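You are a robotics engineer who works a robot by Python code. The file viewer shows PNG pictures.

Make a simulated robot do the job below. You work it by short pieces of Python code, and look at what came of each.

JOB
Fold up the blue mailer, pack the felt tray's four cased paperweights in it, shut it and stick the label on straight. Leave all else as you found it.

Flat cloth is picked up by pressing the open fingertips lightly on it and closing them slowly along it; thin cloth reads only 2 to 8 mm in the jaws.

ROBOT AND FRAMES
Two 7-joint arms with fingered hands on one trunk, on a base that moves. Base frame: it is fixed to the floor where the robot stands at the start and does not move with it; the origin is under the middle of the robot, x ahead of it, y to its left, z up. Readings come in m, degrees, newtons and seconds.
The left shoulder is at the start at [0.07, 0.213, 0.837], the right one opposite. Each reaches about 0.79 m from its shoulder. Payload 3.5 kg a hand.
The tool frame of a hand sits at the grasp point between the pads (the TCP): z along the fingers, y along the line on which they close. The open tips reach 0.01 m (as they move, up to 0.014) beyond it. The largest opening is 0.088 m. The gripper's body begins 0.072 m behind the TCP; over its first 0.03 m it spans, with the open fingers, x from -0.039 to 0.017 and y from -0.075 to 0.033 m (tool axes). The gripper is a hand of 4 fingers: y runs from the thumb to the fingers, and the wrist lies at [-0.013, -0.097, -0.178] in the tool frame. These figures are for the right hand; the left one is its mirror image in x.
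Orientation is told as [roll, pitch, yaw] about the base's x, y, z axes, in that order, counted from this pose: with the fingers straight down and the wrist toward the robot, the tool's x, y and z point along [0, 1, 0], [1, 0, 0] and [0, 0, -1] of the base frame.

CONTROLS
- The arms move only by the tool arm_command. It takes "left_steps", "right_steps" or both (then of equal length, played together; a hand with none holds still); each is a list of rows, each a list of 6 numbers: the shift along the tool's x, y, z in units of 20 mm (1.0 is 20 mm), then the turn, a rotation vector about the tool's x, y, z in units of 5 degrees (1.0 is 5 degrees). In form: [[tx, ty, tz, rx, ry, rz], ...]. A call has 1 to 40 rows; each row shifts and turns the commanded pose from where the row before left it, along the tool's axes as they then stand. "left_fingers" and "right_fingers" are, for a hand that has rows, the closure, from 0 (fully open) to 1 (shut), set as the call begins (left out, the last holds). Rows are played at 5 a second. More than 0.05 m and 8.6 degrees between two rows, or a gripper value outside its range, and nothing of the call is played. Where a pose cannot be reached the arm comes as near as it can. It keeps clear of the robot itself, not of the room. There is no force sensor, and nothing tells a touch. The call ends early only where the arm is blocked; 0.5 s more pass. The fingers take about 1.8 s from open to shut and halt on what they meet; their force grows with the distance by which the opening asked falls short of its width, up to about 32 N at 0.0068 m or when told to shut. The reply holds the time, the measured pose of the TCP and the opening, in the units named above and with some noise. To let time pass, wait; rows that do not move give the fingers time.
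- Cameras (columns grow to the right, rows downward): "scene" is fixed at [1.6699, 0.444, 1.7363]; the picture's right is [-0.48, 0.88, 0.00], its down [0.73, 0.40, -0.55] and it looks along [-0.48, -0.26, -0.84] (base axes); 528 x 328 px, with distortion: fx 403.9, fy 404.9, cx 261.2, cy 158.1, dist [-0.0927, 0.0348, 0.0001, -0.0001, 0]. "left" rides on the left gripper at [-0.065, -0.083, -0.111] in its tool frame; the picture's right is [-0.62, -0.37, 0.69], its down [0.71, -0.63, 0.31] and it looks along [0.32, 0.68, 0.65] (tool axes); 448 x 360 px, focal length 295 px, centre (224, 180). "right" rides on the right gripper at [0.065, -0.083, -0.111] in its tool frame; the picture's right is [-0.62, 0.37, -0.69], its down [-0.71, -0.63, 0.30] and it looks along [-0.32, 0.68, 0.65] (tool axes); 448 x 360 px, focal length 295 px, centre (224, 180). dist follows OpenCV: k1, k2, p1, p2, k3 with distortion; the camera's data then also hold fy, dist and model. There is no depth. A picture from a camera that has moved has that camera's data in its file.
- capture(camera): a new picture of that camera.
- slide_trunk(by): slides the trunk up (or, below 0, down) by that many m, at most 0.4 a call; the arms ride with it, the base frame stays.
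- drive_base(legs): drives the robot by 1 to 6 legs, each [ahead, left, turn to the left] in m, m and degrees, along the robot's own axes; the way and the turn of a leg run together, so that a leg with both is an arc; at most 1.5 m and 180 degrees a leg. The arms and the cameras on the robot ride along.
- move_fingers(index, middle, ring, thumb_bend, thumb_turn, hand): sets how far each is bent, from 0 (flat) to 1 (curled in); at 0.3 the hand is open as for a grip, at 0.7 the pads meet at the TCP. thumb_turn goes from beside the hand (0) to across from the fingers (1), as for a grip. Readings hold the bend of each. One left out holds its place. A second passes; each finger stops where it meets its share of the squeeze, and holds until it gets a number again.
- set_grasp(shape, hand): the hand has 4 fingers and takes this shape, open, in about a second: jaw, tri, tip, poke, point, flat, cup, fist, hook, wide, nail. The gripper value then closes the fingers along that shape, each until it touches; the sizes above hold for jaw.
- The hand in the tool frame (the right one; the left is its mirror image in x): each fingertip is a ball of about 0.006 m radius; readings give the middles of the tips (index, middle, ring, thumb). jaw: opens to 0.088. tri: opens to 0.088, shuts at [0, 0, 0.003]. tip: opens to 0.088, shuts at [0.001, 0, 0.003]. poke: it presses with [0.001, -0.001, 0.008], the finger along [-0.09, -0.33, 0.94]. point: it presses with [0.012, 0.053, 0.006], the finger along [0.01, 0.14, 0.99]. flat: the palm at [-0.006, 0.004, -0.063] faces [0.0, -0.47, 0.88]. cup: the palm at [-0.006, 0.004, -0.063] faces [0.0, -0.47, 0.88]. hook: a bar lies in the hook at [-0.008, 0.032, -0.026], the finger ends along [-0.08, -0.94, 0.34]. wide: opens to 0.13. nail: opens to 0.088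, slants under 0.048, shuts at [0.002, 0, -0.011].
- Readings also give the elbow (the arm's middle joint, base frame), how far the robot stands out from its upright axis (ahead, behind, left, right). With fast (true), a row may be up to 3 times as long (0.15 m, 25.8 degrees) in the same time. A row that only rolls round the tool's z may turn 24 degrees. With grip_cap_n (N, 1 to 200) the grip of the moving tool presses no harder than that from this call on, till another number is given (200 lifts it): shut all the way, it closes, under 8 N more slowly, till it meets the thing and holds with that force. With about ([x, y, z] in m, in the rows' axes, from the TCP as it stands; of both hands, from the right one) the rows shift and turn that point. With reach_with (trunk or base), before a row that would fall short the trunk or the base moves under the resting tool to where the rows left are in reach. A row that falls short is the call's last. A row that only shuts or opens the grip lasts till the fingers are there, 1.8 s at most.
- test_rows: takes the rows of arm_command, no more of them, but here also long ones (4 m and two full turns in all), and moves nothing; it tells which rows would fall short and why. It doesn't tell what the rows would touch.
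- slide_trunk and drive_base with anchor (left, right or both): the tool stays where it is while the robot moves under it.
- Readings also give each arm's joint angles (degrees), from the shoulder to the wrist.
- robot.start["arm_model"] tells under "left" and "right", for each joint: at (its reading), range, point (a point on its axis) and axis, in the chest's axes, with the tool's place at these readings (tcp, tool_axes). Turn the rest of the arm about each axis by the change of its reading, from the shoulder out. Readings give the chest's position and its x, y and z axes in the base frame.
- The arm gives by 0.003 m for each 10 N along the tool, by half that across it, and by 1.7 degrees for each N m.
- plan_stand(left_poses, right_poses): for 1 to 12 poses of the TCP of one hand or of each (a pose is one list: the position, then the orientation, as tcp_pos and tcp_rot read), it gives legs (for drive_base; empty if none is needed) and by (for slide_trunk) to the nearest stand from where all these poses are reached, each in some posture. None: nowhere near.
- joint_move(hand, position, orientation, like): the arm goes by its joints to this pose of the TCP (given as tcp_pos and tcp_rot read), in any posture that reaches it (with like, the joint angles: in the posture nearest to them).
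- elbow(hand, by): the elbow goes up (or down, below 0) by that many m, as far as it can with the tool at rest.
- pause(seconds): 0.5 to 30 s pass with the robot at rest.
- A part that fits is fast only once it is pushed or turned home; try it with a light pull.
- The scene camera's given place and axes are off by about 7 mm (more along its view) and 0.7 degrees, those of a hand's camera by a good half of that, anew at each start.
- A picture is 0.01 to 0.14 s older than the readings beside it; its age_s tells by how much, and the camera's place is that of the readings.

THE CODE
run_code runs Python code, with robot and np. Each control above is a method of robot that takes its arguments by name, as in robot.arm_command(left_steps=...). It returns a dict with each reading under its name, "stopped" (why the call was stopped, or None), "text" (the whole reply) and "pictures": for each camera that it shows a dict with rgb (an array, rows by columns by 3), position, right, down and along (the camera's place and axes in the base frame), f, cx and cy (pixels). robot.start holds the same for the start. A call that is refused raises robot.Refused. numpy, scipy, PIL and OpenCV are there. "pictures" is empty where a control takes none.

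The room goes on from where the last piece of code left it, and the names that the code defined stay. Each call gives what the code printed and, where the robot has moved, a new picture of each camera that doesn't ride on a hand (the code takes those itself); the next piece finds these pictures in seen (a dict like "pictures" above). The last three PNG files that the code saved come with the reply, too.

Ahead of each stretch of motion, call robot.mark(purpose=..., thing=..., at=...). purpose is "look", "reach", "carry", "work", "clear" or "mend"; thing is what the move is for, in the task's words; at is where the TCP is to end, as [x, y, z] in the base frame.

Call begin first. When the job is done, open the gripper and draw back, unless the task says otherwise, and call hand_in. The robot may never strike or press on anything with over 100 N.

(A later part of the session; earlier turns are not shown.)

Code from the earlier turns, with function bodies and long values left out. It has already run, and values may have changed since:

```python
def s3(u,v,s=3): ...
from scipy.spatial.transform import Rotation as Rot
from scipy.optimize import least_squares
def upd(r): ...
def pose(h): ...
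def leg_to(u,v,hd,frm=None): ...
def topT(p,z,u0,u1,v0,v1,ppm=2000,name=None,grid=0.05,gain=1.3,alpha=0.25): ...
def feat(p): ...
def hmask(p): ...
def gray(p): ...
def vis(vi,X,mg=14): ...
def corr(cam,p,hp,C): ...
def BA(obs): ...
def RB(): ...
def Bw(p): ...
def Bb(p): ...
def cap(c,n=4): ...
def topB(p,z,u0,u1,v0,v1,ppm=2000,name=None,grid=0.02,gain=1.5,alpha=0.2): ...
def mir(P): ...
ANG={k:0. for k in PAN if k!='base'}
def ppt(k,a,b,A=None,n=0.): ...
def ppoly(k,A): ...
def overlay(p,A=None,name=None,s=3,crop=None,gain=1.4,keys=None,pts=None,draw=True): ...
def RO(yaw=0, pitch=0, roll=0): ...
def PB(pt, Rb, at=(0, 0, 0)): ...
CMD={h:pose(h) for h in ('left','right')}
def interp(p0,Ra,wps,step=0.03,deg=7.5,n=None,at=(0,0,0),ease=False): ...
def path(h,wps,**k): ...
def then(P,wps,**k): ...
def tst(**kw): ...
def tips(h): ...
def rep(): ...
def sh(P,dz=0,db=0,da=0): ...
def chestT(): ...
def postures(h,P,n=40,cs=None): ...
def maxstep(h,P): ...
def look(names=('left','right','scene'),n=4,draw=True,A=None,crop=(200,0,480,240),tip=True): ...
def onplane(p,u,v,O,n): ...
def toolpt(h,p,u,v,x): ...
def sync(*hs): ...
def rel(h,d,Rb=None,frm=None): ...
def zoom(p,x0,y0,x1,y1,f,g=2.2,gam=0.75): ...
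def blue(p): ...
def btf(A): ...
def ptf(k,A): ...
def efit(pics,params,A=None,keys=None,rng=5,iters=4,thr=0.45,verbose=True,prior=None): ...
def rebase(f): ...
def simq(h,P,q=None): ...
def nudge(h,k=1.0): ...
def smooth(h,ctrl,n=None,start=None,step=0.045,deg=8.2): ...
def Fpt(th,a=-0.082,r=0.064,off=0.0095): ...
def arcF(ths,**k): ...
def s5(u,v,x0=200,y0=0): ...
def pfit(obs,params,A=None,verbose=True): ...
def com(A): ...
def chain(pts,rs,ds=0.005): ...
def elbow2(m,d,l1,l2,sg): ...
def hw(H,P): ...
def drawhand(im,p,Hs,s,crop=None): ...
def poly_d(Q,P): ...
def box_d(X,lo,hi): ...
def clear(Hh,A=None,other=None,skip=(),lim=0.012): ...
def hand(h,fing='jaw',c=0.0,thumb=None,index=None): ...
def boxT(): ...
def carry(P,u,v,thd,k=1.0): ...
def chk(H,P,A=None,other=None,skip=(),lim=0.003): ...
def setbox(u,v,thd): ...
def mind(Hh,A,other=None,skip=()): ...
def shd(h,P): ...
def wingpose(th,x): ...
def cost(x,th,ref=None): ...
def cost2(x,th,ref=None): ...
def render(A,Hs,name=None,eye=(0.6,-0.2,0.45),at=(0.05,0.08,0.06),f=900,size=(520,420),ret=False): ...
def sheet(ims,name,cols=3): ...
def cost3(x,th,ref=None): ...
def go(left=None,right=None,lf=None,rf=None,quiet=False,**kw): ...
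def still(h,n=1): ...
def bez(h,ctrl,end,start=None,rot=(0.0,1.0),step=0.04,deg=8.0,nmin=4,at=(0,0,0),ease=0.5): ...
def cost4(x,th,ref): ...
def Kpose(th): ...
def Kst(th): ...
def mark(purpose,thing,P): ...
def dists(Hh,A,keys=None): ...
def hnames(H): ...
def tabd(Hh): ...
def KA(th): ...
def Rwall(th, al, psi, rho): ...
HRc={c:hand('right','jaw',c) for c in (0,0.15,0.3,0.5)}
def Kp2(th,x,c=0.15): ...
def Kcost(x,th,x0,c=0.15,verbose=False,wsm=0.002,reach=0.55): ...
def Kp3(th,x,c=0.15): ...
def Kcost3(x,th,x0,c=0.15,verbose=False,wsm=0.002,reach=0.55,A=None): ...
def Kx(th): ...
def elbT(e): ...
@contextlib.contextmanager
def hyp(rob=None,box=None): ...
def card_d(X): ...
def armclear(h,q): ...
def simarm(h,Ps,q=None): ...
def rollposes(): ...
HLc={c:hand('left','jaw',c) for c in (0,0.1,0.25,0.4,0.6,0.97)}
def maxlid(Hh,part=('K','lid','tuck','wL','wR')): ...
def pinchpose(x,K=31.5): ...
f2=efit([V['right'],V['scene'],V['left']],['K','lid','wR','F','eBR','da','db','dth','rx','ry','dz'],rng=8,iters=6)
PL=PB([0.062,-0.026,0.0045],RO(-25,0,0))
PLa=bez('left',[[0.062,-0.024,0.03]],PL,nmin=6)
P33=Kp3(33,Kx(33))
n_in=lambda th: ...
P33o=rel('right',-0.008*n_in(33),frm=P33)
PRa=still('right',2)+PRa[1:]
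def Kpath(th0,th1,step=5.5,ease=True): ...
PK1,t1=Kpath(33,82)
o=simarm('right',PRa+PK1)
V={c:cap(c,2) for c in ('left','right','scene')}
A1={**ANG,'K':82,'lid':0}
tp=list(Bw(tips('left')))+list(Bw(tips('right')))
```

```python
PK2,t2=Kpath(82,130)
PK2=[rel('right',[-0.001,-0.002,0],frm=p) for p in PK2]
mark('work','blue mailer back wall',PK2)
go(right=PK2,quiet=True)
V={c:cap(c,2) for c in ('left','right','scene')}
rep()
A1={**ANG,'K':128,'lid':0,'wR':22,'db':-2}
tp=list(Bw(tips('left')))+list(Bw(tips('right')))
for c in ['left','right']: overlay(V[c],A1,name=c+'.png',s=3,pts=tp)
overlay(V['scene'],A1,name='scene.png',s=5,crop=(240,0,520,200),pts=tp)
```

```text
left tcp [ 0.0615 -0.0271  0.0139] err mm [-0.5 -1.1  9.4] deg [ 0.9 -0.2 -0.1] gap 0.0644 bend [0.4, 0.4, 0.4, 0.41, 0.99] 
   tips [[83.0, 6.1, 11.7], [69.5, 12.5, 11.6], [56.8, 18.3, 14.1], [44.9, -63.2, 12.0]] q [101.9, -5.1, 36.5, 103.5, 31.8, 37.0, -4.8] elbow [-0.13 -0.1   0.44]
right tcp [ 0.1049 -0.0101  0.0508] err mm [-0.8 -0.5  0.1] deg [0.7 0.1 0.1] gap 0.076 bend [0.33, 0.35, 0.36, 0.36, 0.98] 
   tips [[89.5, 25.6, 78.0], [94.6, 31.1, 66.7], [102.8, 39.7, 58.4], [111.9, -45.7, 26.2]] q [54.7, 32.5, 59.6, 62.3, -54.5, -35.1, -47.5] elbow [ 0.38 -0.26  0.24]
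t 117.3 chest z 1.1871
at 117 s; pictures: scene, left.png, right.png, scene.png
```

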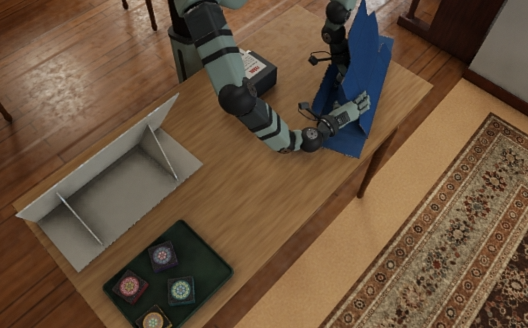

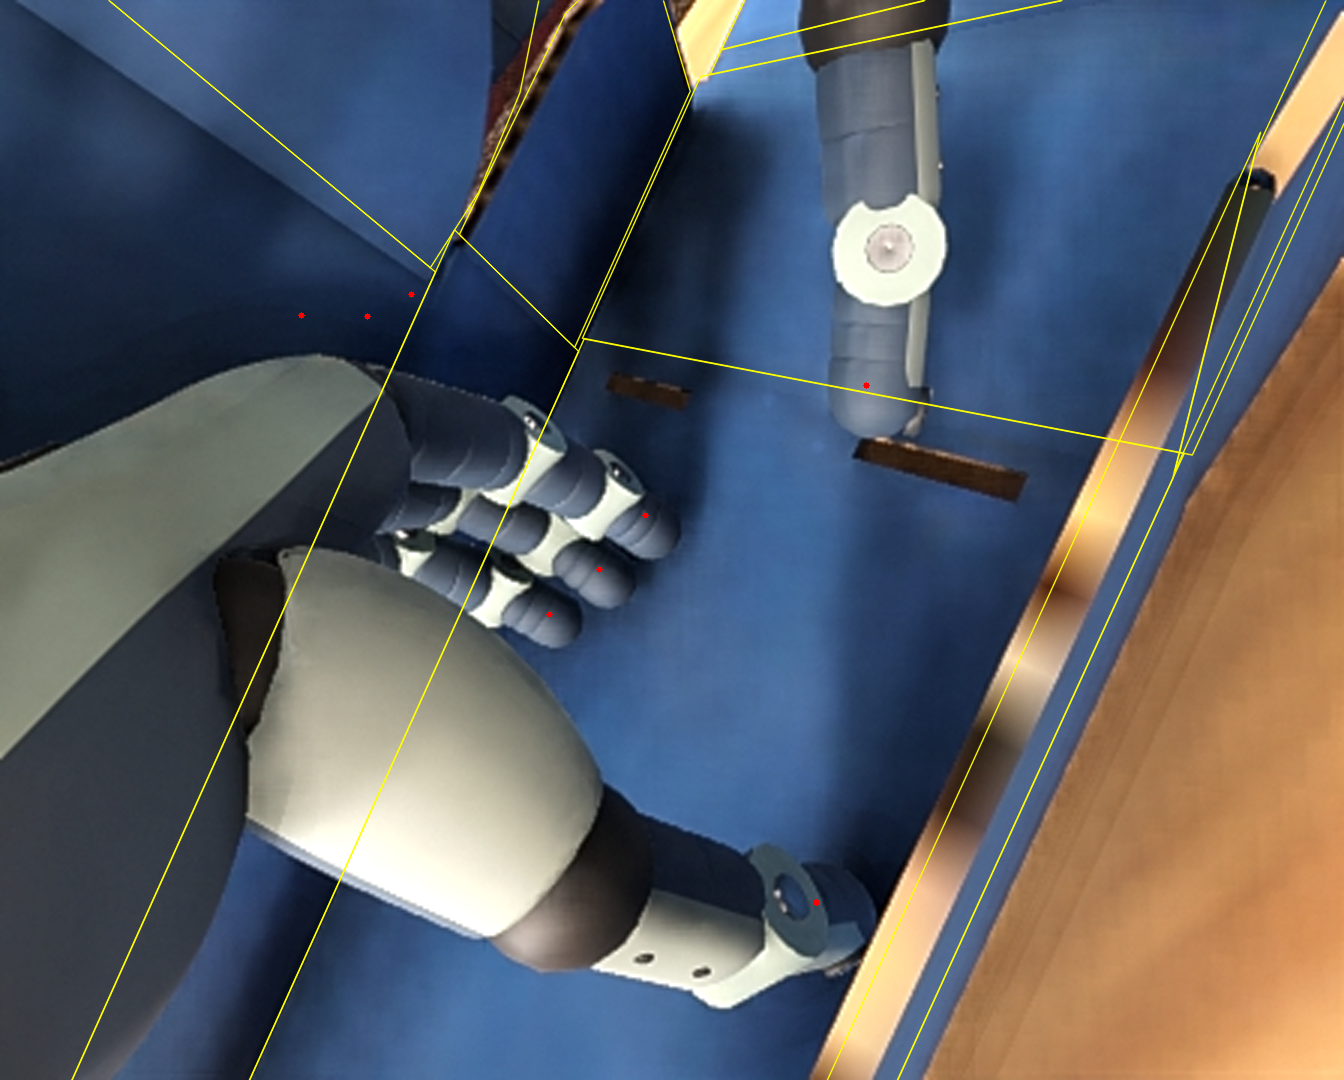

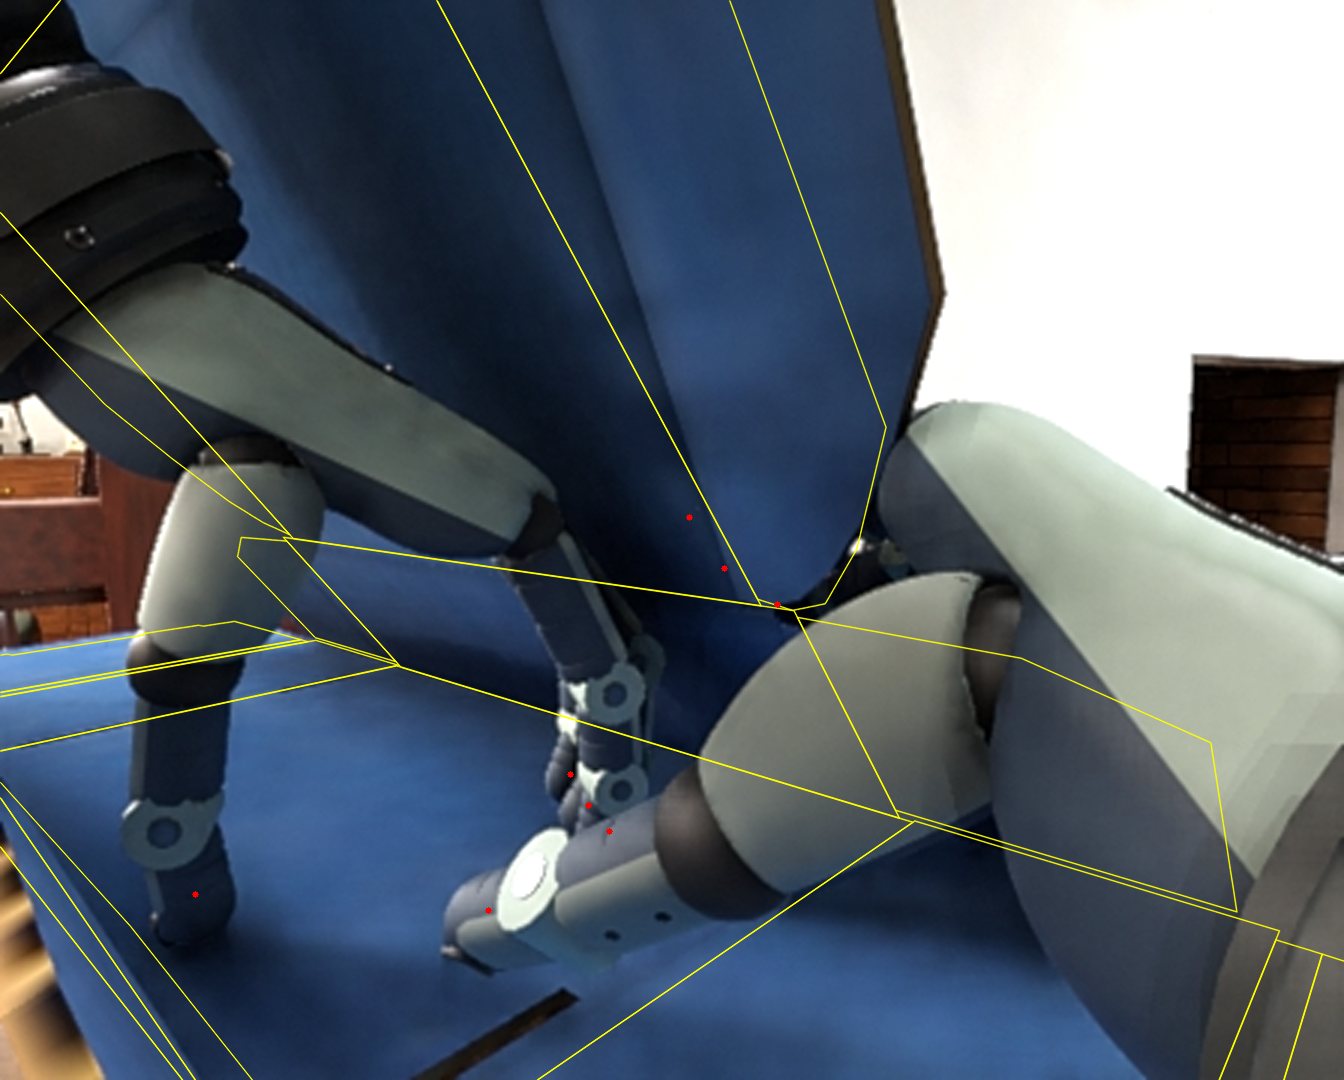

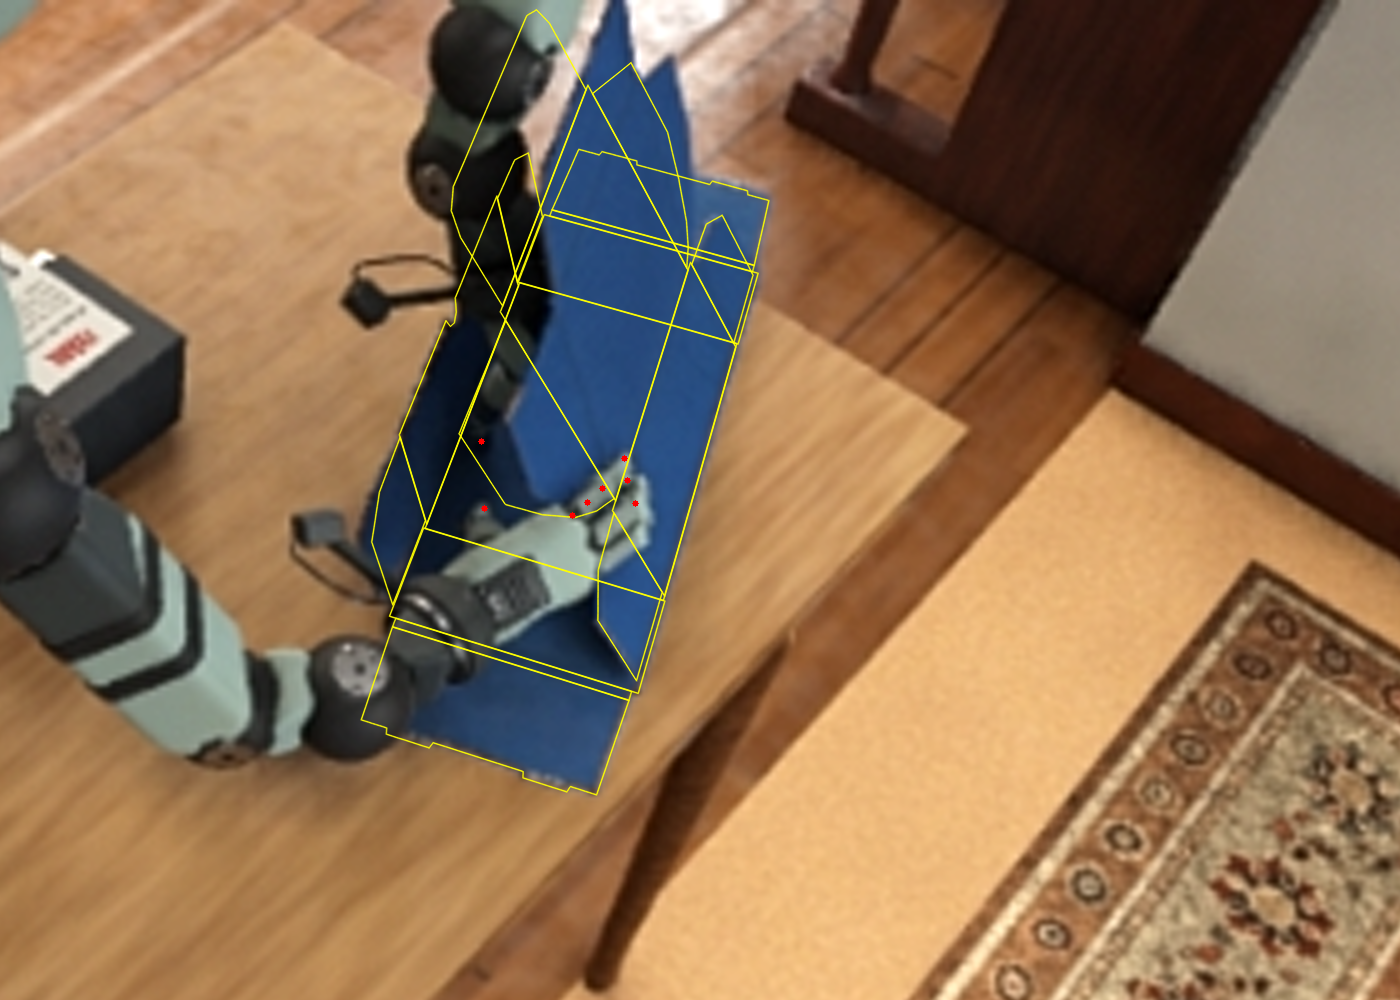

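```python
def simp(h,Ps,every=3):
    o=simarm(h,Ps)
    for i,x in enumerate(o):
        if i%every==0 or i==len(o)-1: print(i,round(x[0],3),x[1].round(0),'card',round(x[2],2),x[3].round(2))
Lout=PB([-0.245,-0.045,0.04],RO(-25,4,0))
PLo=path('left',[PB([0.055,-0.033,0.022],RO(-25,3,0))],n=2)
PLo=PLo+bez('left',[[-0.02,-0.04,0.03]],Lout,start=PLo[-1],step=0.045,nmin=6)
print(len(PLo),[Bb(p[0]).round(3).tolist() for p in PLo])
simp('left',PLo)
print(chk(HLc[0.25],PLo,A=dict(K=133,lid=-8,wR=25),skip=('base','table'),lim=0.005))
print(clear(hw(HLc[0.25],Lout),KA(175),lim=0.02),clear(hw(HLc[0.25],Lout),KA(150),lim=0.02))
off=[-0.001,-0.001,0]
Pa=[rel('right',off,frm=Kp3(t,Kx(t))) for t in (131.5,133.5,134.5)]
PK3,t3=Kpath(134.5,156);PK3=[rel('right',off,frm=p) for p in PK3];print(t3.round(1))
PRo=Pa+[Pa[-1]]*(len(PLo)-3-3)+PK3
TT=[131.5,133.5]+[134.5]*(len(PLo)-5)+list(t3)
for i,(p,t) in enumerate(zip(PRo,TT)):
    pl=PLo[min(i,len(PLo)-1)]
    print(i,round(t),Bb(pl[0])[0].round(3),clear(hw(HLc[0.25],pl),KA(t),lim=0.002,skip=('base','table')),clear(hw(HRc[0.15],p),KA(t),lim=0.004,skip=('K','lid')))
simp('right',PRo)
```

```text
11 [[0.058, -0.029, 0.013], [0.055, -0.033, 0.022], [0.036, -0.035, 0.024], [-0.001, -0.037, 0.027], [-0.039, -0.039, 0.029], [-0.076, -0.04, 0.032], [-0.114, -0.042, 0.034], [-0.151, -0.043, 0.036], [-0.189, -0.044, 0.037], [-0.226, -0.045, 0.039], [-0.245, -0.045, 0.04]]
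0 0.0 [102.  -5.  36. 104.  31.  38.  -5.] card 0.45 [0.1  0.29 0.45]
3 0.0 [106.   3.  30. 116.  23.  46. -10.] card 0.5 [0.06 0.28 0.47]
6 0.0 [111.  19.   7. 126. -14.  49. -43.] card 0.6 [-0.03  0.24  0.48]
9 0.0 [116.  35. -13. 125. -37.  34. -70.] card 0.61 [-0.1   0.17  0.49]
10 0.0 [117.  38. -16. 124. -39.  31. -72.] card 0.61 [-0.11  0.16  0.49]
{'thumb-F': (1.1, 5), 'ring-K': (-0.2, 0), 'middle-lid': (2.0, 1), 'ring-lid': (-5.0, 1), 'palm-lid': (-5.8, 1), 'wrist-tuck': (2.2, 0), 'palm-wL': (-5.1, 7), 'thumb-eFL': (0.3, 7), 'middle-wL': (2.6, 7), 'ring-wL': (-4.3, 7)}
{} {}
[138.6 143.2 145.4 147.6 149.8 151.9 154.2 156. ]
0 132 0.058 {'ring-K': 1.7, 'middle-lid': 1.3, 'ring-lid': -5.7, 'palm-lid': -7.1, 'wrist-lid': -9.0, 'wrist-tuck': -17.5} {'ring-eBR': 3.2, 'middle-wR': 2.9}
1 134 0.055 {'ring-K': 0.4, 'index-lid': -1.8, 'middle-lid': -5.3, 'ring-lid': -9.0, 'palm-lid': -13.0, 'wrist-lid': -13.7, 'wrist-tuck': -25.5} {'ring-eBR': 3.4, 'middle-wR': 3.2}
2 134 0.036 {'ring-K': 1.2, 'index-lid': -4.2, 'middle-lid': -7.6, 'ring-lid': -9.5, 'palm-lid': -14.3, 'wrist-lid': -17.6, 'wrist-tuck': -30.3} {'ring-eBR': 3.6, 'middle-wR': 3.4}
3 134 -0.001 {'index-lid': -4.5, 'middle-lid': -7.9, 'ring-lid': -9.5, 'palm-lid': -14.6, 'wrist-lid': -16.9, 'wrist-tuck': -30.3} {'ring-eBR': 3.6, 'middle-wR': 3.4}
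4 134 -0.039 {'thumb-F': 1.7, 'index-lid': -4.9, 'middle-lid': -8.3, 'ring-lid': -9.6, 'palm-lid': -14.9, 'wrist-lid': -16.3, 'wrist-tuck': -30.1} {'ring-eBR': 3.6, 'middle-wR': 3.4}
5 134 -0.076 {'thumb-F': 1.1, 'index-lid': -5.3, 'middle-lid': -8.7, 'ring-lid': -9.8, 'palm-lid': -14.9, 'wrist-lid': -14.8, 'wrist-tuck': -11.9, 'palm-wL': -13.3, 'wrist-wL': -15.0} {'ring-eBR': 3.6, 'middle-wR': 3.4}
6 134 -0.114 {'index-lid': -5.8, 'middle-lid': -4.5, 'ring-lid': 1.0, 'palm-lid': -9.7, 'thumb-eFL': 0.6, 'index-wL': -2.3, 'middle-wL': -9.0, 'ring-wL': -9.8, 'palm-wL': -14.9, 'wrist-wL': -13.1} {'ring-eBR': 3.6, 'middle-wR': 3.4}
7 134 -0.151 {'thumb-eFL': 0.3, 'index-wL': -6.3, 'middle-wL': -9.0, 'ring-wL': -8.8, 'palm-wL': -13.7, 'wrist-wL': -2.3} {'ring-eBR': 3.6, 'middle-wR': 3.4}
8 139 -0.189 {'index-wL': -4.6, 'palm-wL': -2.1} {}
9 143 -0.226 {} {'thumb-oR': 1.5}
10 145 -0.245 {} {'thumb-oR': 1.3, 'thumb-table': 3.8}
11 148 -0.245 {} {'thumb-oR': 1.9}
12 150 -0.245 {} {'thumb-oR': 3.0}
13 152 -0.245 {} {}
14 154 -0.245 {} {}
15 156 -0.245 {} {}
0 0.0 [ 54.  32.  60.  60. -55. -36. -47.] card 0.07 [0.62 0.33 0.24]
3 0.0 [ 53.  31.  61.  58. -56. -38. -48.] card 0.07 [0.62 0.33 0.24]
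6 0.0 [ 53.  31.  61.  58. -56. -38. -48.] card 0.07 [0.62 0.33 0.24]
9 0.0 [ 56.  29.  58.  53. -54. -47. -49.] card 0.08 [0.61 0.34 0.25]
12 0.0 [ 70.  26.  43.  53. -48. -50. -54.] card 0.11 [0.59 0.37 0.3 ]
15 0.0 [ 83.  20.  27.  59. -43. -46. -59.] card 0.15 [0.56 0.39 0.35]
at 117 s; pictures: none, as the robot has not moved
```

```python
HLc[0.7]=hand('left','jaw',0.7);HLc[0.5]=hand('left','jaw',0.5)
Lout=PB([-0.25,-0.055,0.035],RO(-8,3,0))
PLo=path('left',[PB([0.06,-0.032,0.017],RO(-22,0,0))],n=1)
PLo=then(PLo,[PB([0.045,-0.049,0.021],RO(-8,3,0))],n=3)
PLo=PLo+bez('left',[[-0.03,-0.051,0.022],[-0.17,-0.051,0.024]],Lout,start=PLo[-1],step=0.047,nmin=6)
print(len(PLo));simp('left',PLo)
Pa=[rel('right',off,frm=Kp3(t,Kx(t))) for t in (130.5,131.5,133,134.5)]
PRo=Pa+[Pa[-1]]*(len(PLo)-4-2)+PK3
TT=[130.5,131.5,133]+[134.5]*(len(PLo)-5)+list(t3)
for i,(p,t) in enumerate(zip(PRo,TT)):
    pl=PLo[min(i,len(PLo)-1)];H=HLc[[0.4,0.5,0.6][i] if i<3 else 0.7]
    # lid angle at which it rests on the left hand
    for l in range(0,-30,-2):
        if min(d.min() for d in dists(hw(H,pl),dict(K=t,lid=l),('lid','tuck')).values())>0: break
    print(i,round(t),Bb(pl[0]).round(3),'lid',l,clear(hw(H,pl),dict(K=t,lid=l),lim=0.003,skip=('base','table','lid','tuck')))
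```

```text
13
0 0.0 [102.  -5.  38. 104.  36.  36.   0.] card 0.45 [0.1  0.29 0.45]
3 0.0 [ 98.  -9.  44. 106.  59.  41.  27.] card 0.42 [0.12 0.29 0.43]
6 0.0 [102.   4.  35. 120.  50.  51.  22.] card 0.5 [0.06 0.28 0.45]
9 0.0 [110.  21.  10. 129.   5.  58. -19.] card 0.6 [-0.03  0.24  0.48]
12 0.0 [115.  33. -14. 128. -33.  47. -54.] card 0.61 [-0.09  0.18  0.49]
0 130 [ 0.06  -0.032  0.017] lid -10 {}
1 132 [ 0.055 -0.038  0.018] lid -4 {}
2 133 [ 0.05  -0.043  0.02 ] lid -4 {'thumb-F': 2.8}
3 134 [ 0.045 -0.049  0.021] lid -4 {'thumb-F': 0.4}
4 134 [ 0.027 -0.049  0.021] lid -4 {'thumb-F': 0.1}
5 134 [-0.01  -0.05   0.022] lid -4 {'thumb-F': -0.3}
6 134 [-0.047 -0.051  0.023] lid -4 {'thumb-F': -0.5}
7 134 [-0.084 -0.051  0.024] lid -2 {'thumb-F': -0.5, 'palm-wL': 2.2}
8 134 [-0.121 -0.052  0.025] lid 0 {'thumb-eFL': -0.5, 'ring-wL': 0.2, 'palm-wL': -0.8}
9 134 [-0.158 -0.052  0.027] lid 0 {'thumb-eFL': -0.4, 'ring-wL': 1.3, 'palm-wL': -0.3}
10 134 [-0.195 -0.053  0.029] lid 0 {}
11 139 [-0.232 -0.054  0.033] lid 0 {}
12 143 [-0.25  -0.055  0.035] lid 0 {}
13 145 [-0.25  -0.055  0.035] lid 0 {}
14 148 [-0.25  -0.055  0.035] lid 0 {}
15 150 [-0.25  -0.055  0.035] lid 0 {}
16 152 [-0.25  -0.055  0.035] lid 0 {}
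17 154 [-0.25  -0.055  0.035] lid 0 {}
18 156 [-0.25  -0.055  0.035] lid 0 {}
at 117 s; pictures: none, as the robot has not moved
```

```python
PLo2=[rel('left',[0,0.0015 if i>1 else 0,0],frm=p) for i,p in enumerate(PLo)]
mark('work','blue mailer back wall',PRo[13])
go(left=PLo2,right=PRo[:14],lf=0.7,quiet=True)
V={c:cap(c,2) for c in ('left','right','scene')}
rep()
A1={**ANG,'K':144,'lid':0,'wR':22,'db':0}
def show(A1,crop=(240,0,520,200),cams=('left','right','scene'),draw=True):
    tp=list(Bw(tips('left')))+list(Bw(tips('right')))
    for c in cams:
        if c=='scene': overlay(V[c],A1,name='scene.png',s=5,crop=crop,pts=tp,draw=draw)
        else: overlay(V[c],A1,name=c+'.png',s=3,pts=tp,draw=draw)
show(A1)
```

```text
left tcp [-0.2526 -0.0562  0.0355] err mm [-2.6 -2.7  0.5] deg [ 0.1 -0.3 -0.1] gap 0.0268 bend [0.58, 0.58, 0.58, 0.58, 1.0] 
   tips [[-245.0, -37.7, 34.2], [-258.7, -36.1, 32.8], [-273.1, -34.1, 36.6], [-255.1, -75.8, 32.3]] q [116.2, 34.2, -15.1, 129.9, -34.4, 47.0, -56.4] elbow [-0.35 -0.13  0.48]
right tcp [ 0.1146 -0.0208  0.037 ] err mm [-2.7 -3.2  0.2] deg [0.4 0.1 0.4] gap 0.0733 bend [0.36, 0.36, 0.36, 0.38, 0.97] 
   tips [[86.9, 3.1, 62.0], [91.9, 12.7, 52.9], [97.1, 24.2, 46.3], [135.9, -50.0, 13.6]] q [62.0, 29.5, 51.4, 55.4, -52.5, -47.3, -51.0] elbow [ 0.37 -0.23  0.26]
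t 121.5 chest z 1.1823
at 122 s; pictures: scene, left.png, right.png, scene.png
```

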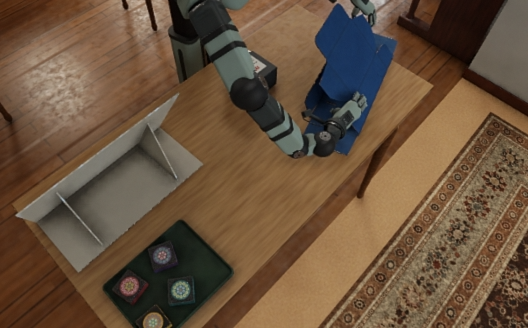

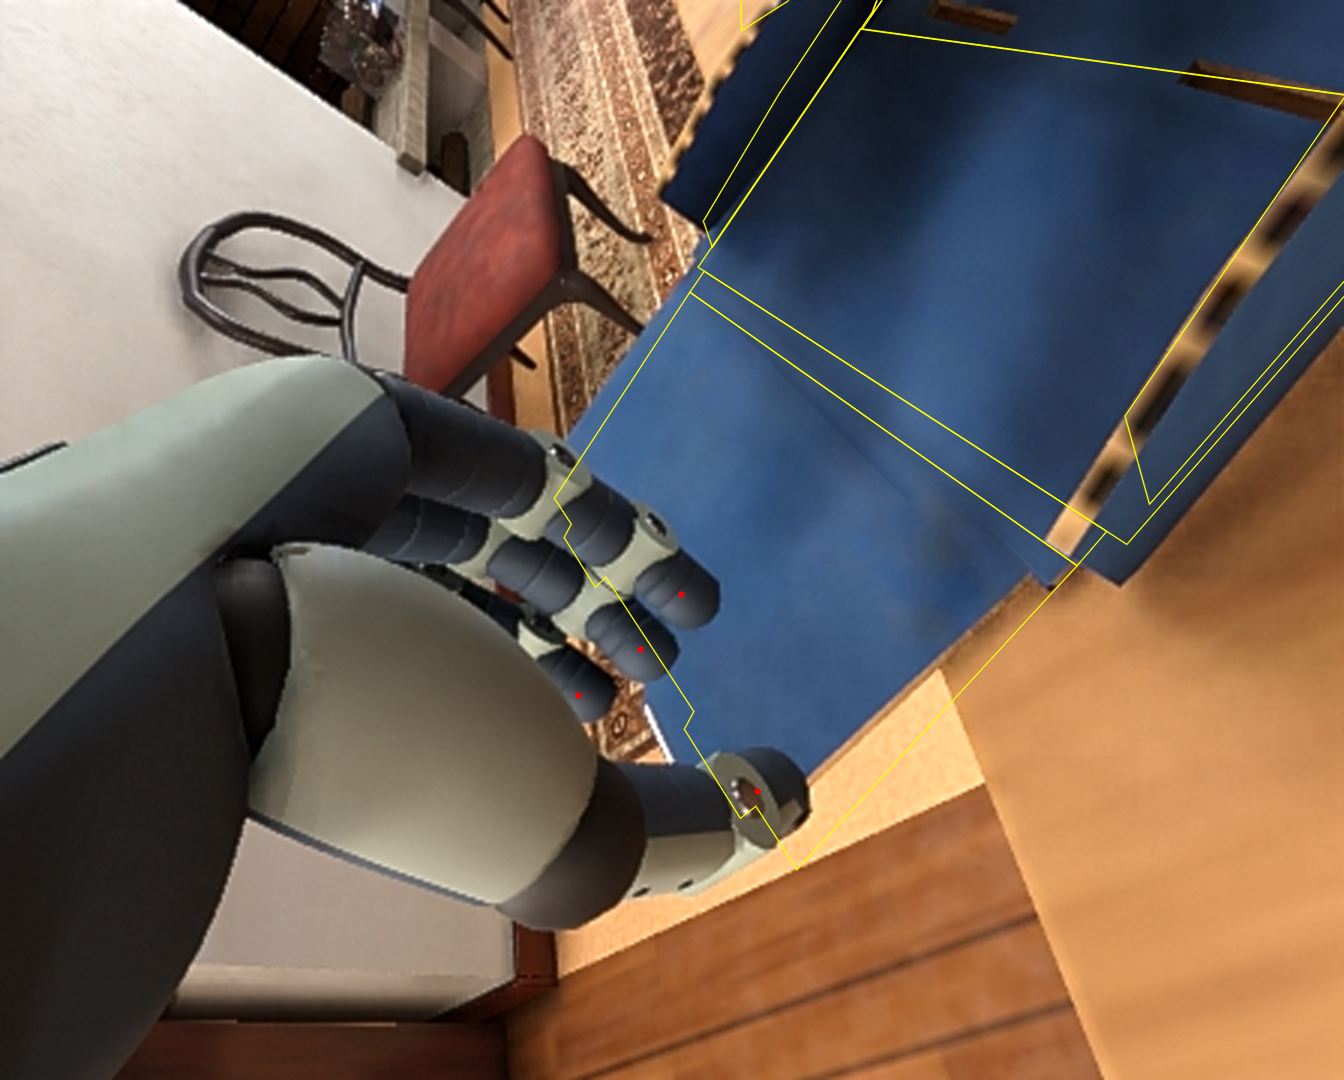

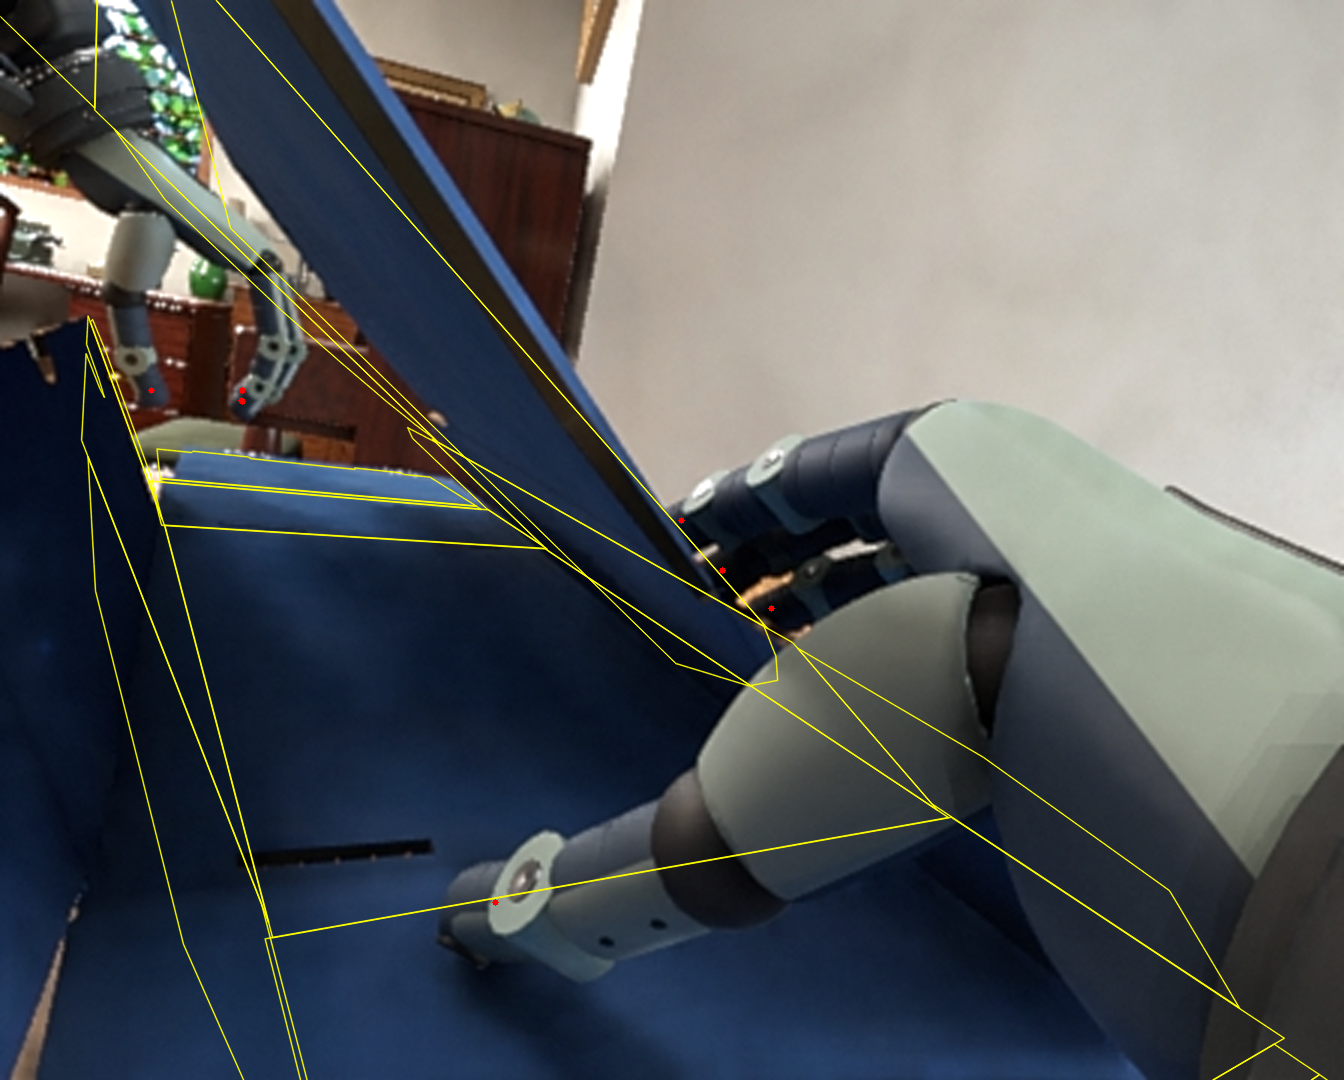

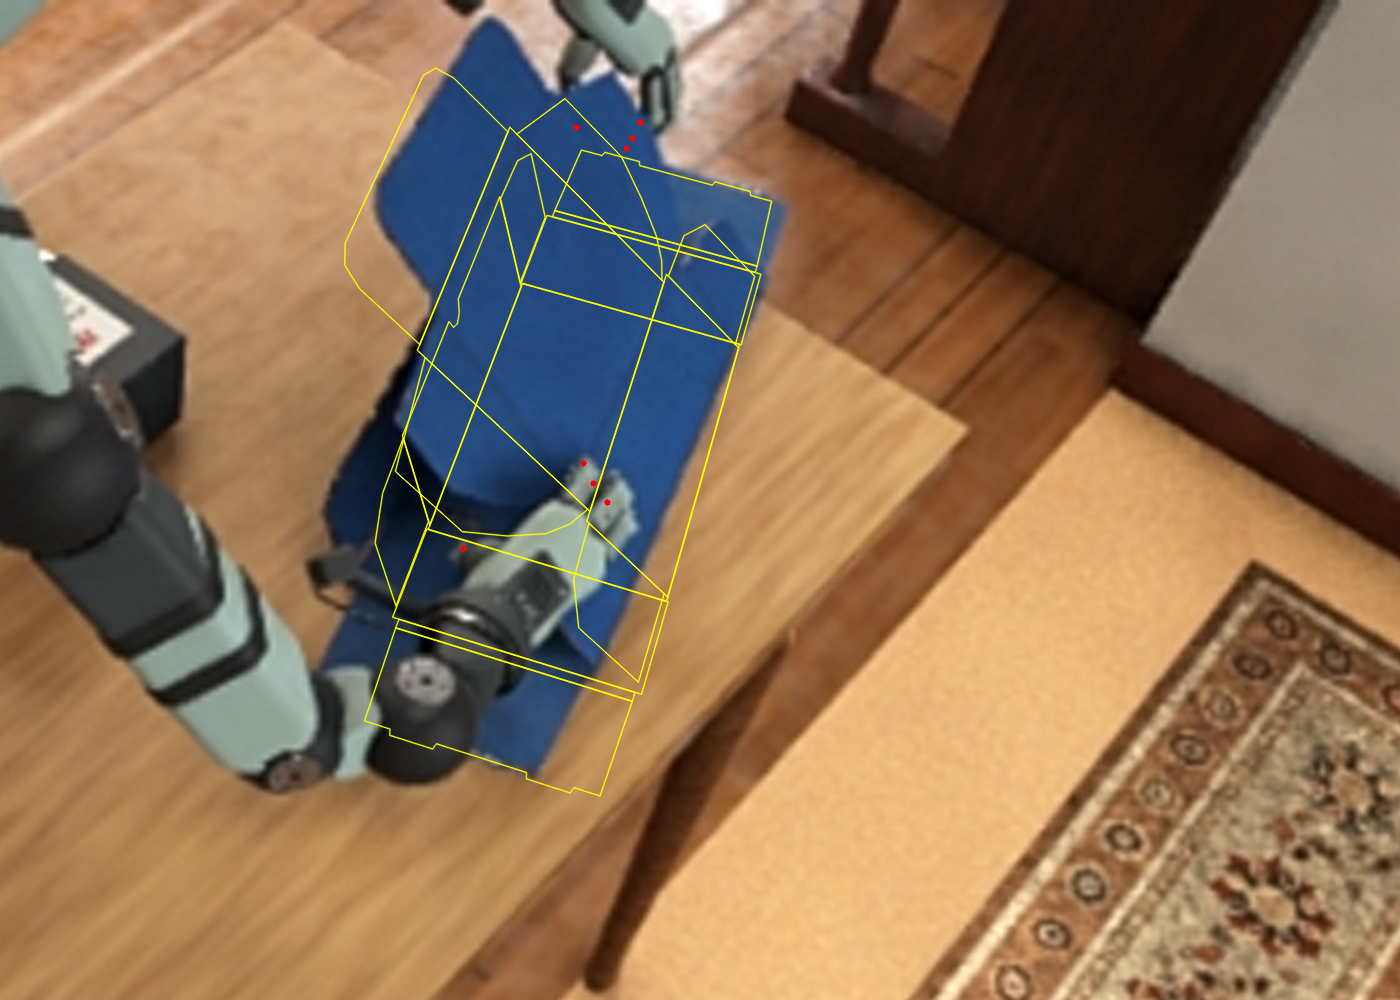

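```python
L_,R_,S_=V['left'],V['right'],V['scene']
obs=[(L_,'base',(-0.1118,0.055),s3(930,12)),(L_,'base',(-0.1118,0.027),s3(1015,24)),(L_,'base',(-0.1118,-0.027),s3(1187,72)),(L_,'oL',(-0.1935,-0.077),s3(1052,590)),(L_,'oL',(-0.1935,0.077),s3(700,240)),
(R_,'base',(0.1118,-0.027),s3(431,847)),(R_,'base',(0.1118,-0.055),s3(243,860)),
(S_,'iL',(-0.2727,0.0705),s5(790,207,240)),(S_,'iR',(0.2727,0.0705),s5(532,777,240)),(S_,'wL',(-.172,.271),s5(612,72,240)),(S_,'wR',(.172,.271),s5(396,420,240)),(L_,'eBL',(-0.187,0.133),s3(663,195))]
f=pfit(obs,['da','db','dth','K','lid','wR'],A={'K':135,'dth':-7,'db':-10,'lid':0,'wR':20})
f2=efit([S_,L_,R_],['K','lid','wR','wL','F','da','db','dth'],A=f,rng=4)
show({**ANG,**f2})
```

```text
{'da': -4.9, 'db': -12.1, 'dth': -5.3, 'K': 135.7, 'lid': -0.9, 'wR': 16.4} [1.6, -1.5, -2.7, 0.6, 3.9, 0.8, -0.9, -3.8, -1.5, 4.2, -3.3, 2.7, 1.0, 3.5, -0.4, 0.2, 0.7, -0.2, -0.3, -0.5, -0.0, -0.2, -0.5, 0.7]
{'K': (135.8, 0.2), 'lid': (-0.7, 0.3), 'wR': (15.7, 0.2), 'wL': (0.3, 1.0), 'F': (69.9, 0.6), 'da': (-4.7, 0.3), 'db': (-12.0, 0.2), 'dth': (-5.4, 0.1)} n [292, 9, 66] med 0.31
at 122 s; pictures: left.png, right.png, scene.png
```

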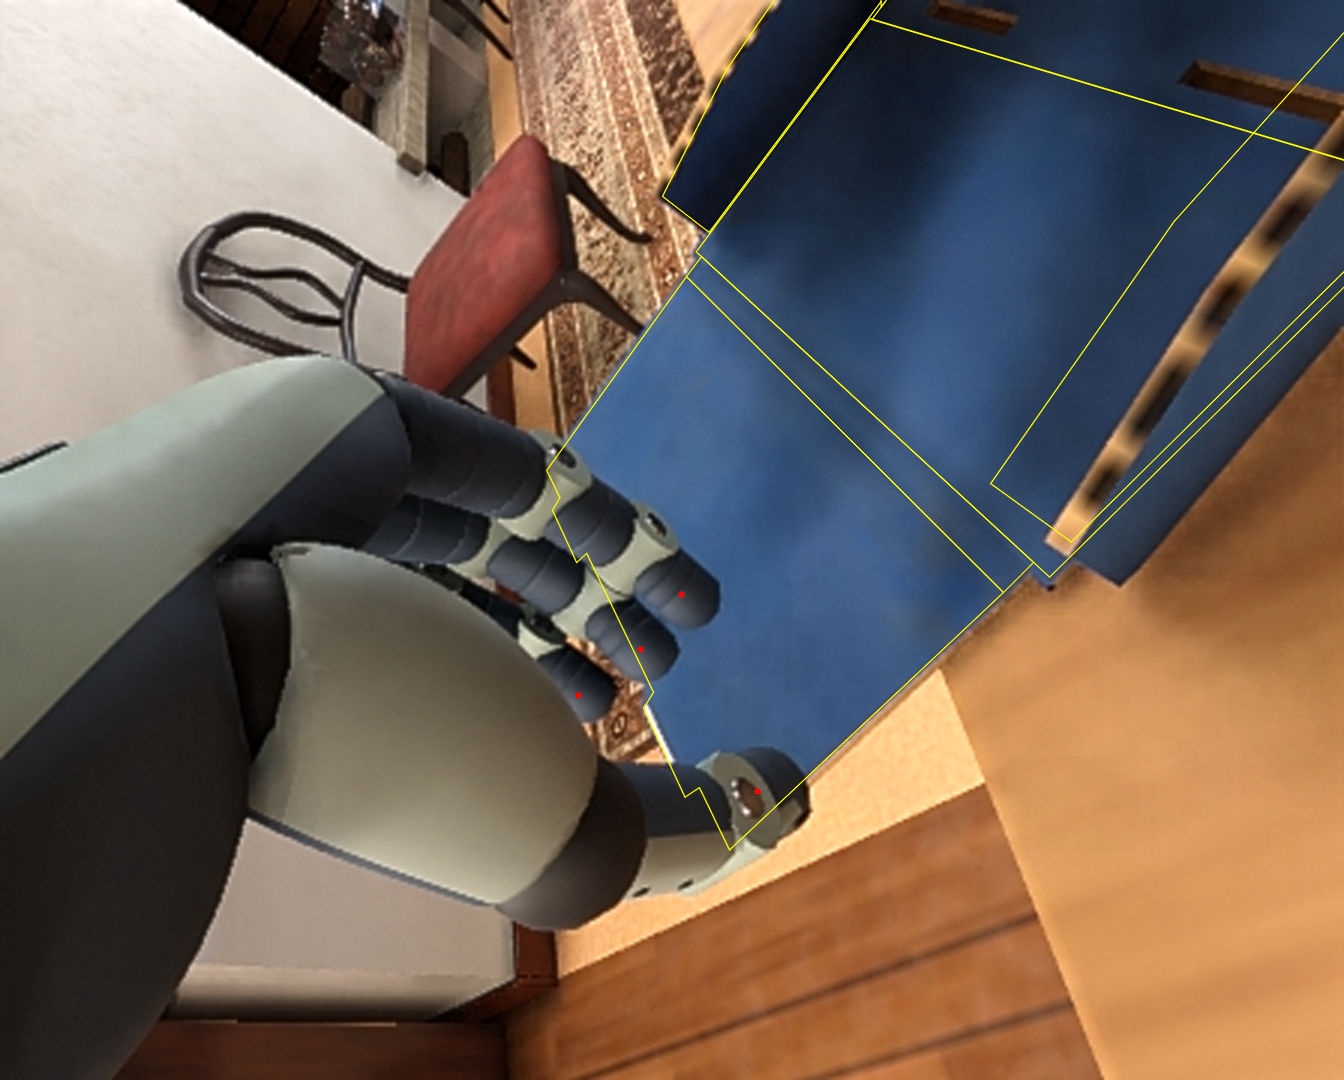

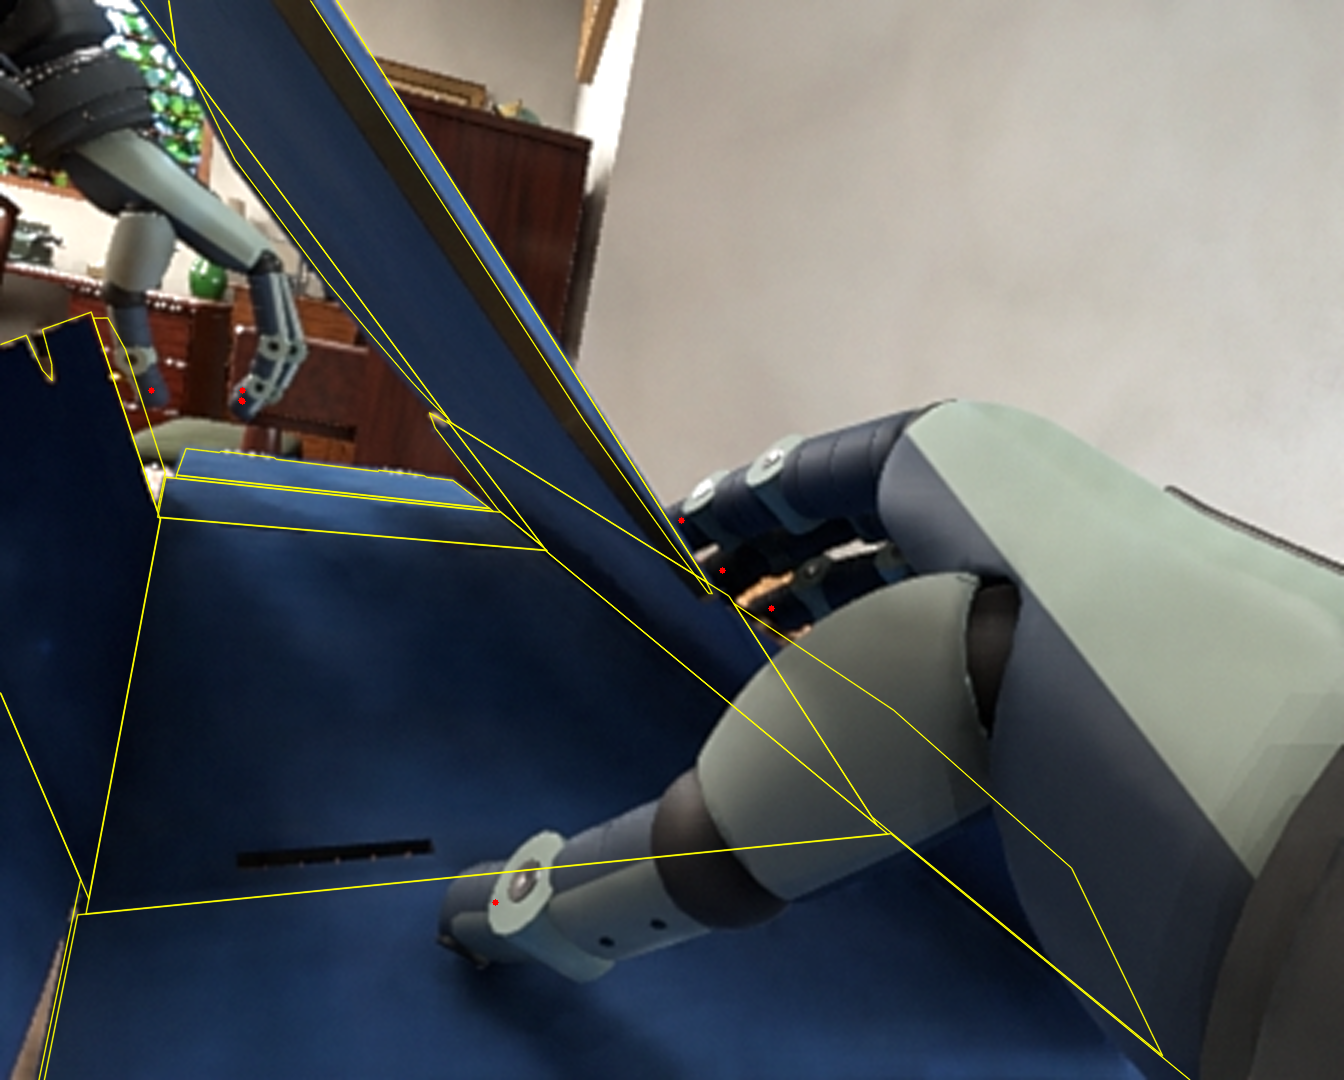

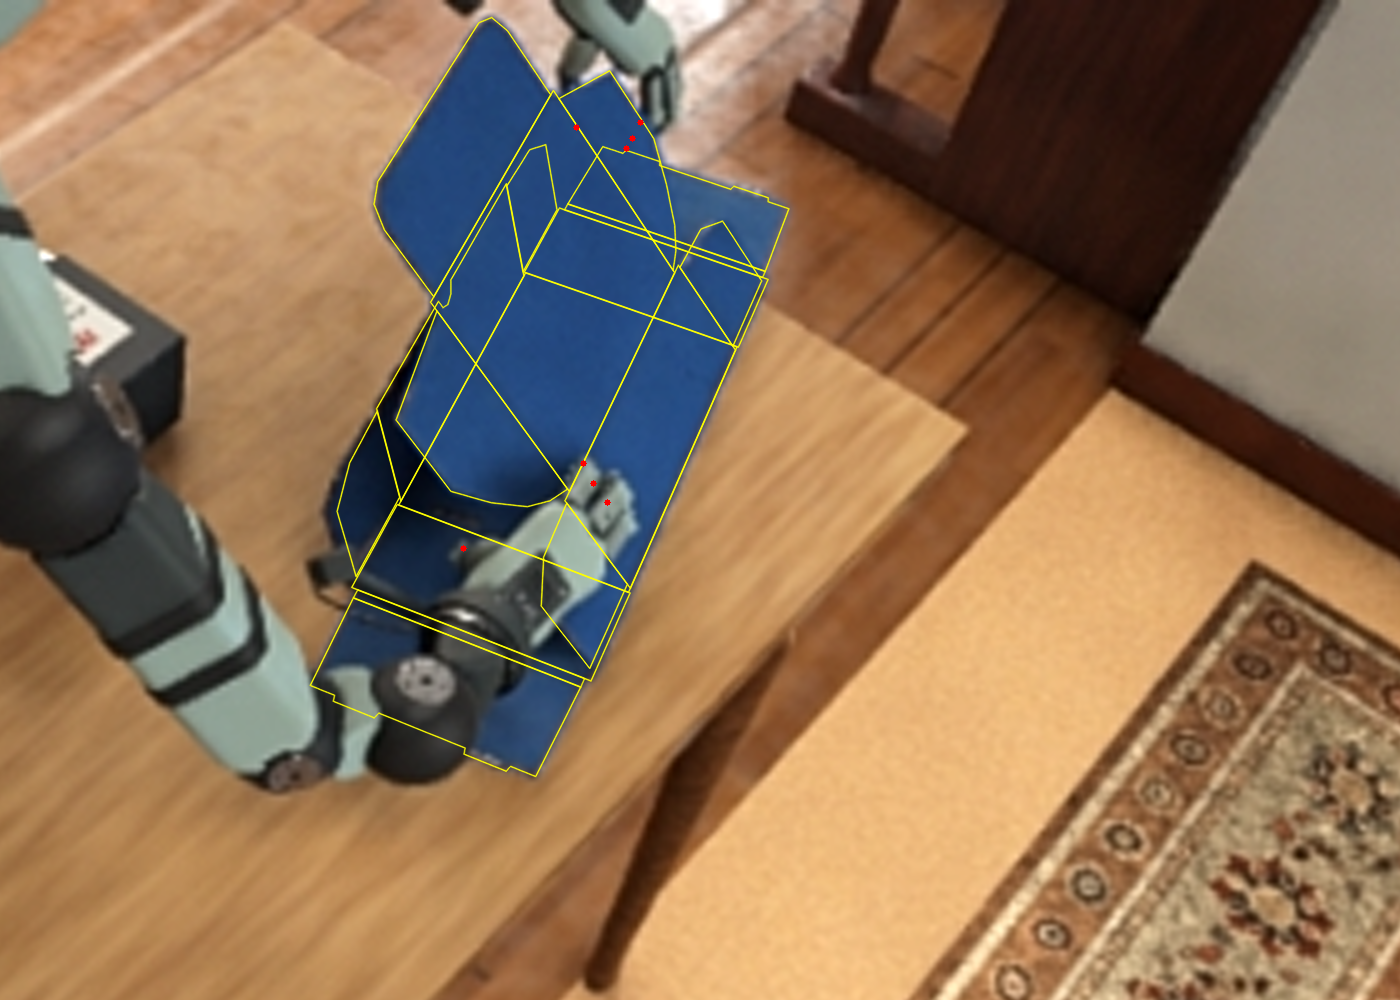

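```python
rebase(f2);ANG.update(F=70,wR=16,lid=-1,eFL=-7,eFR=-7)
def Kinv(P,th,c=0.15):
    def res(x):
        Q=Kp3(th+x[5],x[:5],c);return np.r_[(Q[0]-P[0])*1e3,np.degrees(Rot.from_matrix(Q[1].T@P[1]).as_rotvec())*3]
    s=least_squares(res,[30,10,5,100,135,0]);return s.x
xc=Kinv(CMD['right'],136);print(xc.round(1),Kinv(pose('right'),136).round(1))
print(clear(hw(HRc[0.15],pose('right')),dict(K=136)))
KK=[(136+xc[5],list(xc[:5])),(144,[48,14,6,xc[3],xc[4]]),(152,[64,13,5,xc[3],xc[4]]),(161,[79,12,4,xc[3]-1,xc[4]-1]),(169,[90,11,3,xc[3]-2,xc[4]-3]),(176,[98,10,3,xc[3]-2,xc[4]-5]),(180,[101,10,3,xc[3]-2,xc[4]-6])]
PK4,t4=Kpath(KK[0][0],178)
for p,t in zip(PK4,t4): print(round(t),round(shd('right',p),3),clear(hw(HRc[0.15],p),KA(t),lim=0.008,skip=('K',)))
simp('right',PK4)
for t in (150,160,170,178): print(t,clear(hw(HLc[0.7],CMD['left']),KA(t),lim=0.03))
```

```text
[ 35.3  14.1  -5.4  99.4 125.8  -0.7] [ 35.8  12.8  -3.9  96.8 128.5   1. ]
{'index-K': 0.1, 'middle-K': -1.0, 'ring-K': 2.3, 'index-lid': -1.5, 'middle-lid': 4.4, 'middle-eBR': 11.6, 'ring-eBR': 11.8, 'palm-eBR': 10.1, 'thumb-oR': 1.3, 'index-wR': 8.3, 'middle-wR': 10.3, 'thumb-table': 3.8}
138 0.52 {'index-lid': 0.3, 'middle-lid': 7.5, 'thumb-oR': 3.4, 'thumb-table': 5.9}
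143 0.505 {'index-lid': 1.4, 'middle-lid': 7.7, 'thumb-oR': 7.7}
146 0.499 {'index-lid': 1.6, 'middle-lid': 7.7}
150 0.498 {'index-lid': 1.5, 'middle-lid': 7.6}
153 0.495 {'index-lid': 1.4, 'middle-lid': 7.6}
157 0.49 {'index-lid': 1.3, 'middle-lid': 7.8}
161 0.484 {'index-lid': 1.1, 'middle-lid': 8.0}
165 0.477 {'index-lid': 1.0}
170 0.469 {'index-lid': 1.1}
175 0.458 {'index-base': 7.3, 'middle-base': 5.2, 'index-lid': 1.4, 'middle-table': 7.7}
178 0.451 {'index-base': 3.4, 'middle-base': 2.0, 'ring-base': 5.6, 'index-lid': 1.6, 'index-table': 5.9, 'middle-table': 4.5}
0 0.0 [ 67.  30.  46.  60. -50. -44. -52.] card 0.1 [0.61 0.36 0.28]
3 0.0 [ 87.  26.  28.  73. -38. -36. -59.] card 0.14 [0.59 0.39 0.36]
6 0.0 [ 99.  16.  17.  80. -29. -31. -66.] card 0.18 [0.54 0.4  0.42]
9 0.0 [108.   3.  11.  89. -19. -17. -72.] card 0.21 [0.48 0.38 0.47]
10 0.0 [110.   1.  10.  92. -17. -13. -72.] card 0.21 [0.47 0.38 0.48]
150 {'index-iL': 21.3, 'middle-iL': 20.3, 'ring-iL': 24.3, 'thumb-iL': 21.2, 'thumb-table': 27.1}
160 {'index-iL': 21.3, 'middle-iL': 20.3, 'ring-iL': 24.3, 'thumb-iL': 21.2, 'thumb-table': 27.1}
170 {'index-iL': 21.3, 'middle-iL': 20.3, 'ring-iL': 24.3, 'thumb-iL': 21.2, 'thumb-table': 27.1}
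178 {'index-iL': 21.3, 'middle-iL': 20.3, 'ring-iL': 24.3, 'thumb-iL': 21.2, 'thumb-table': 27.1}
at 122 s; pictures: none, as the robot has not moved
```

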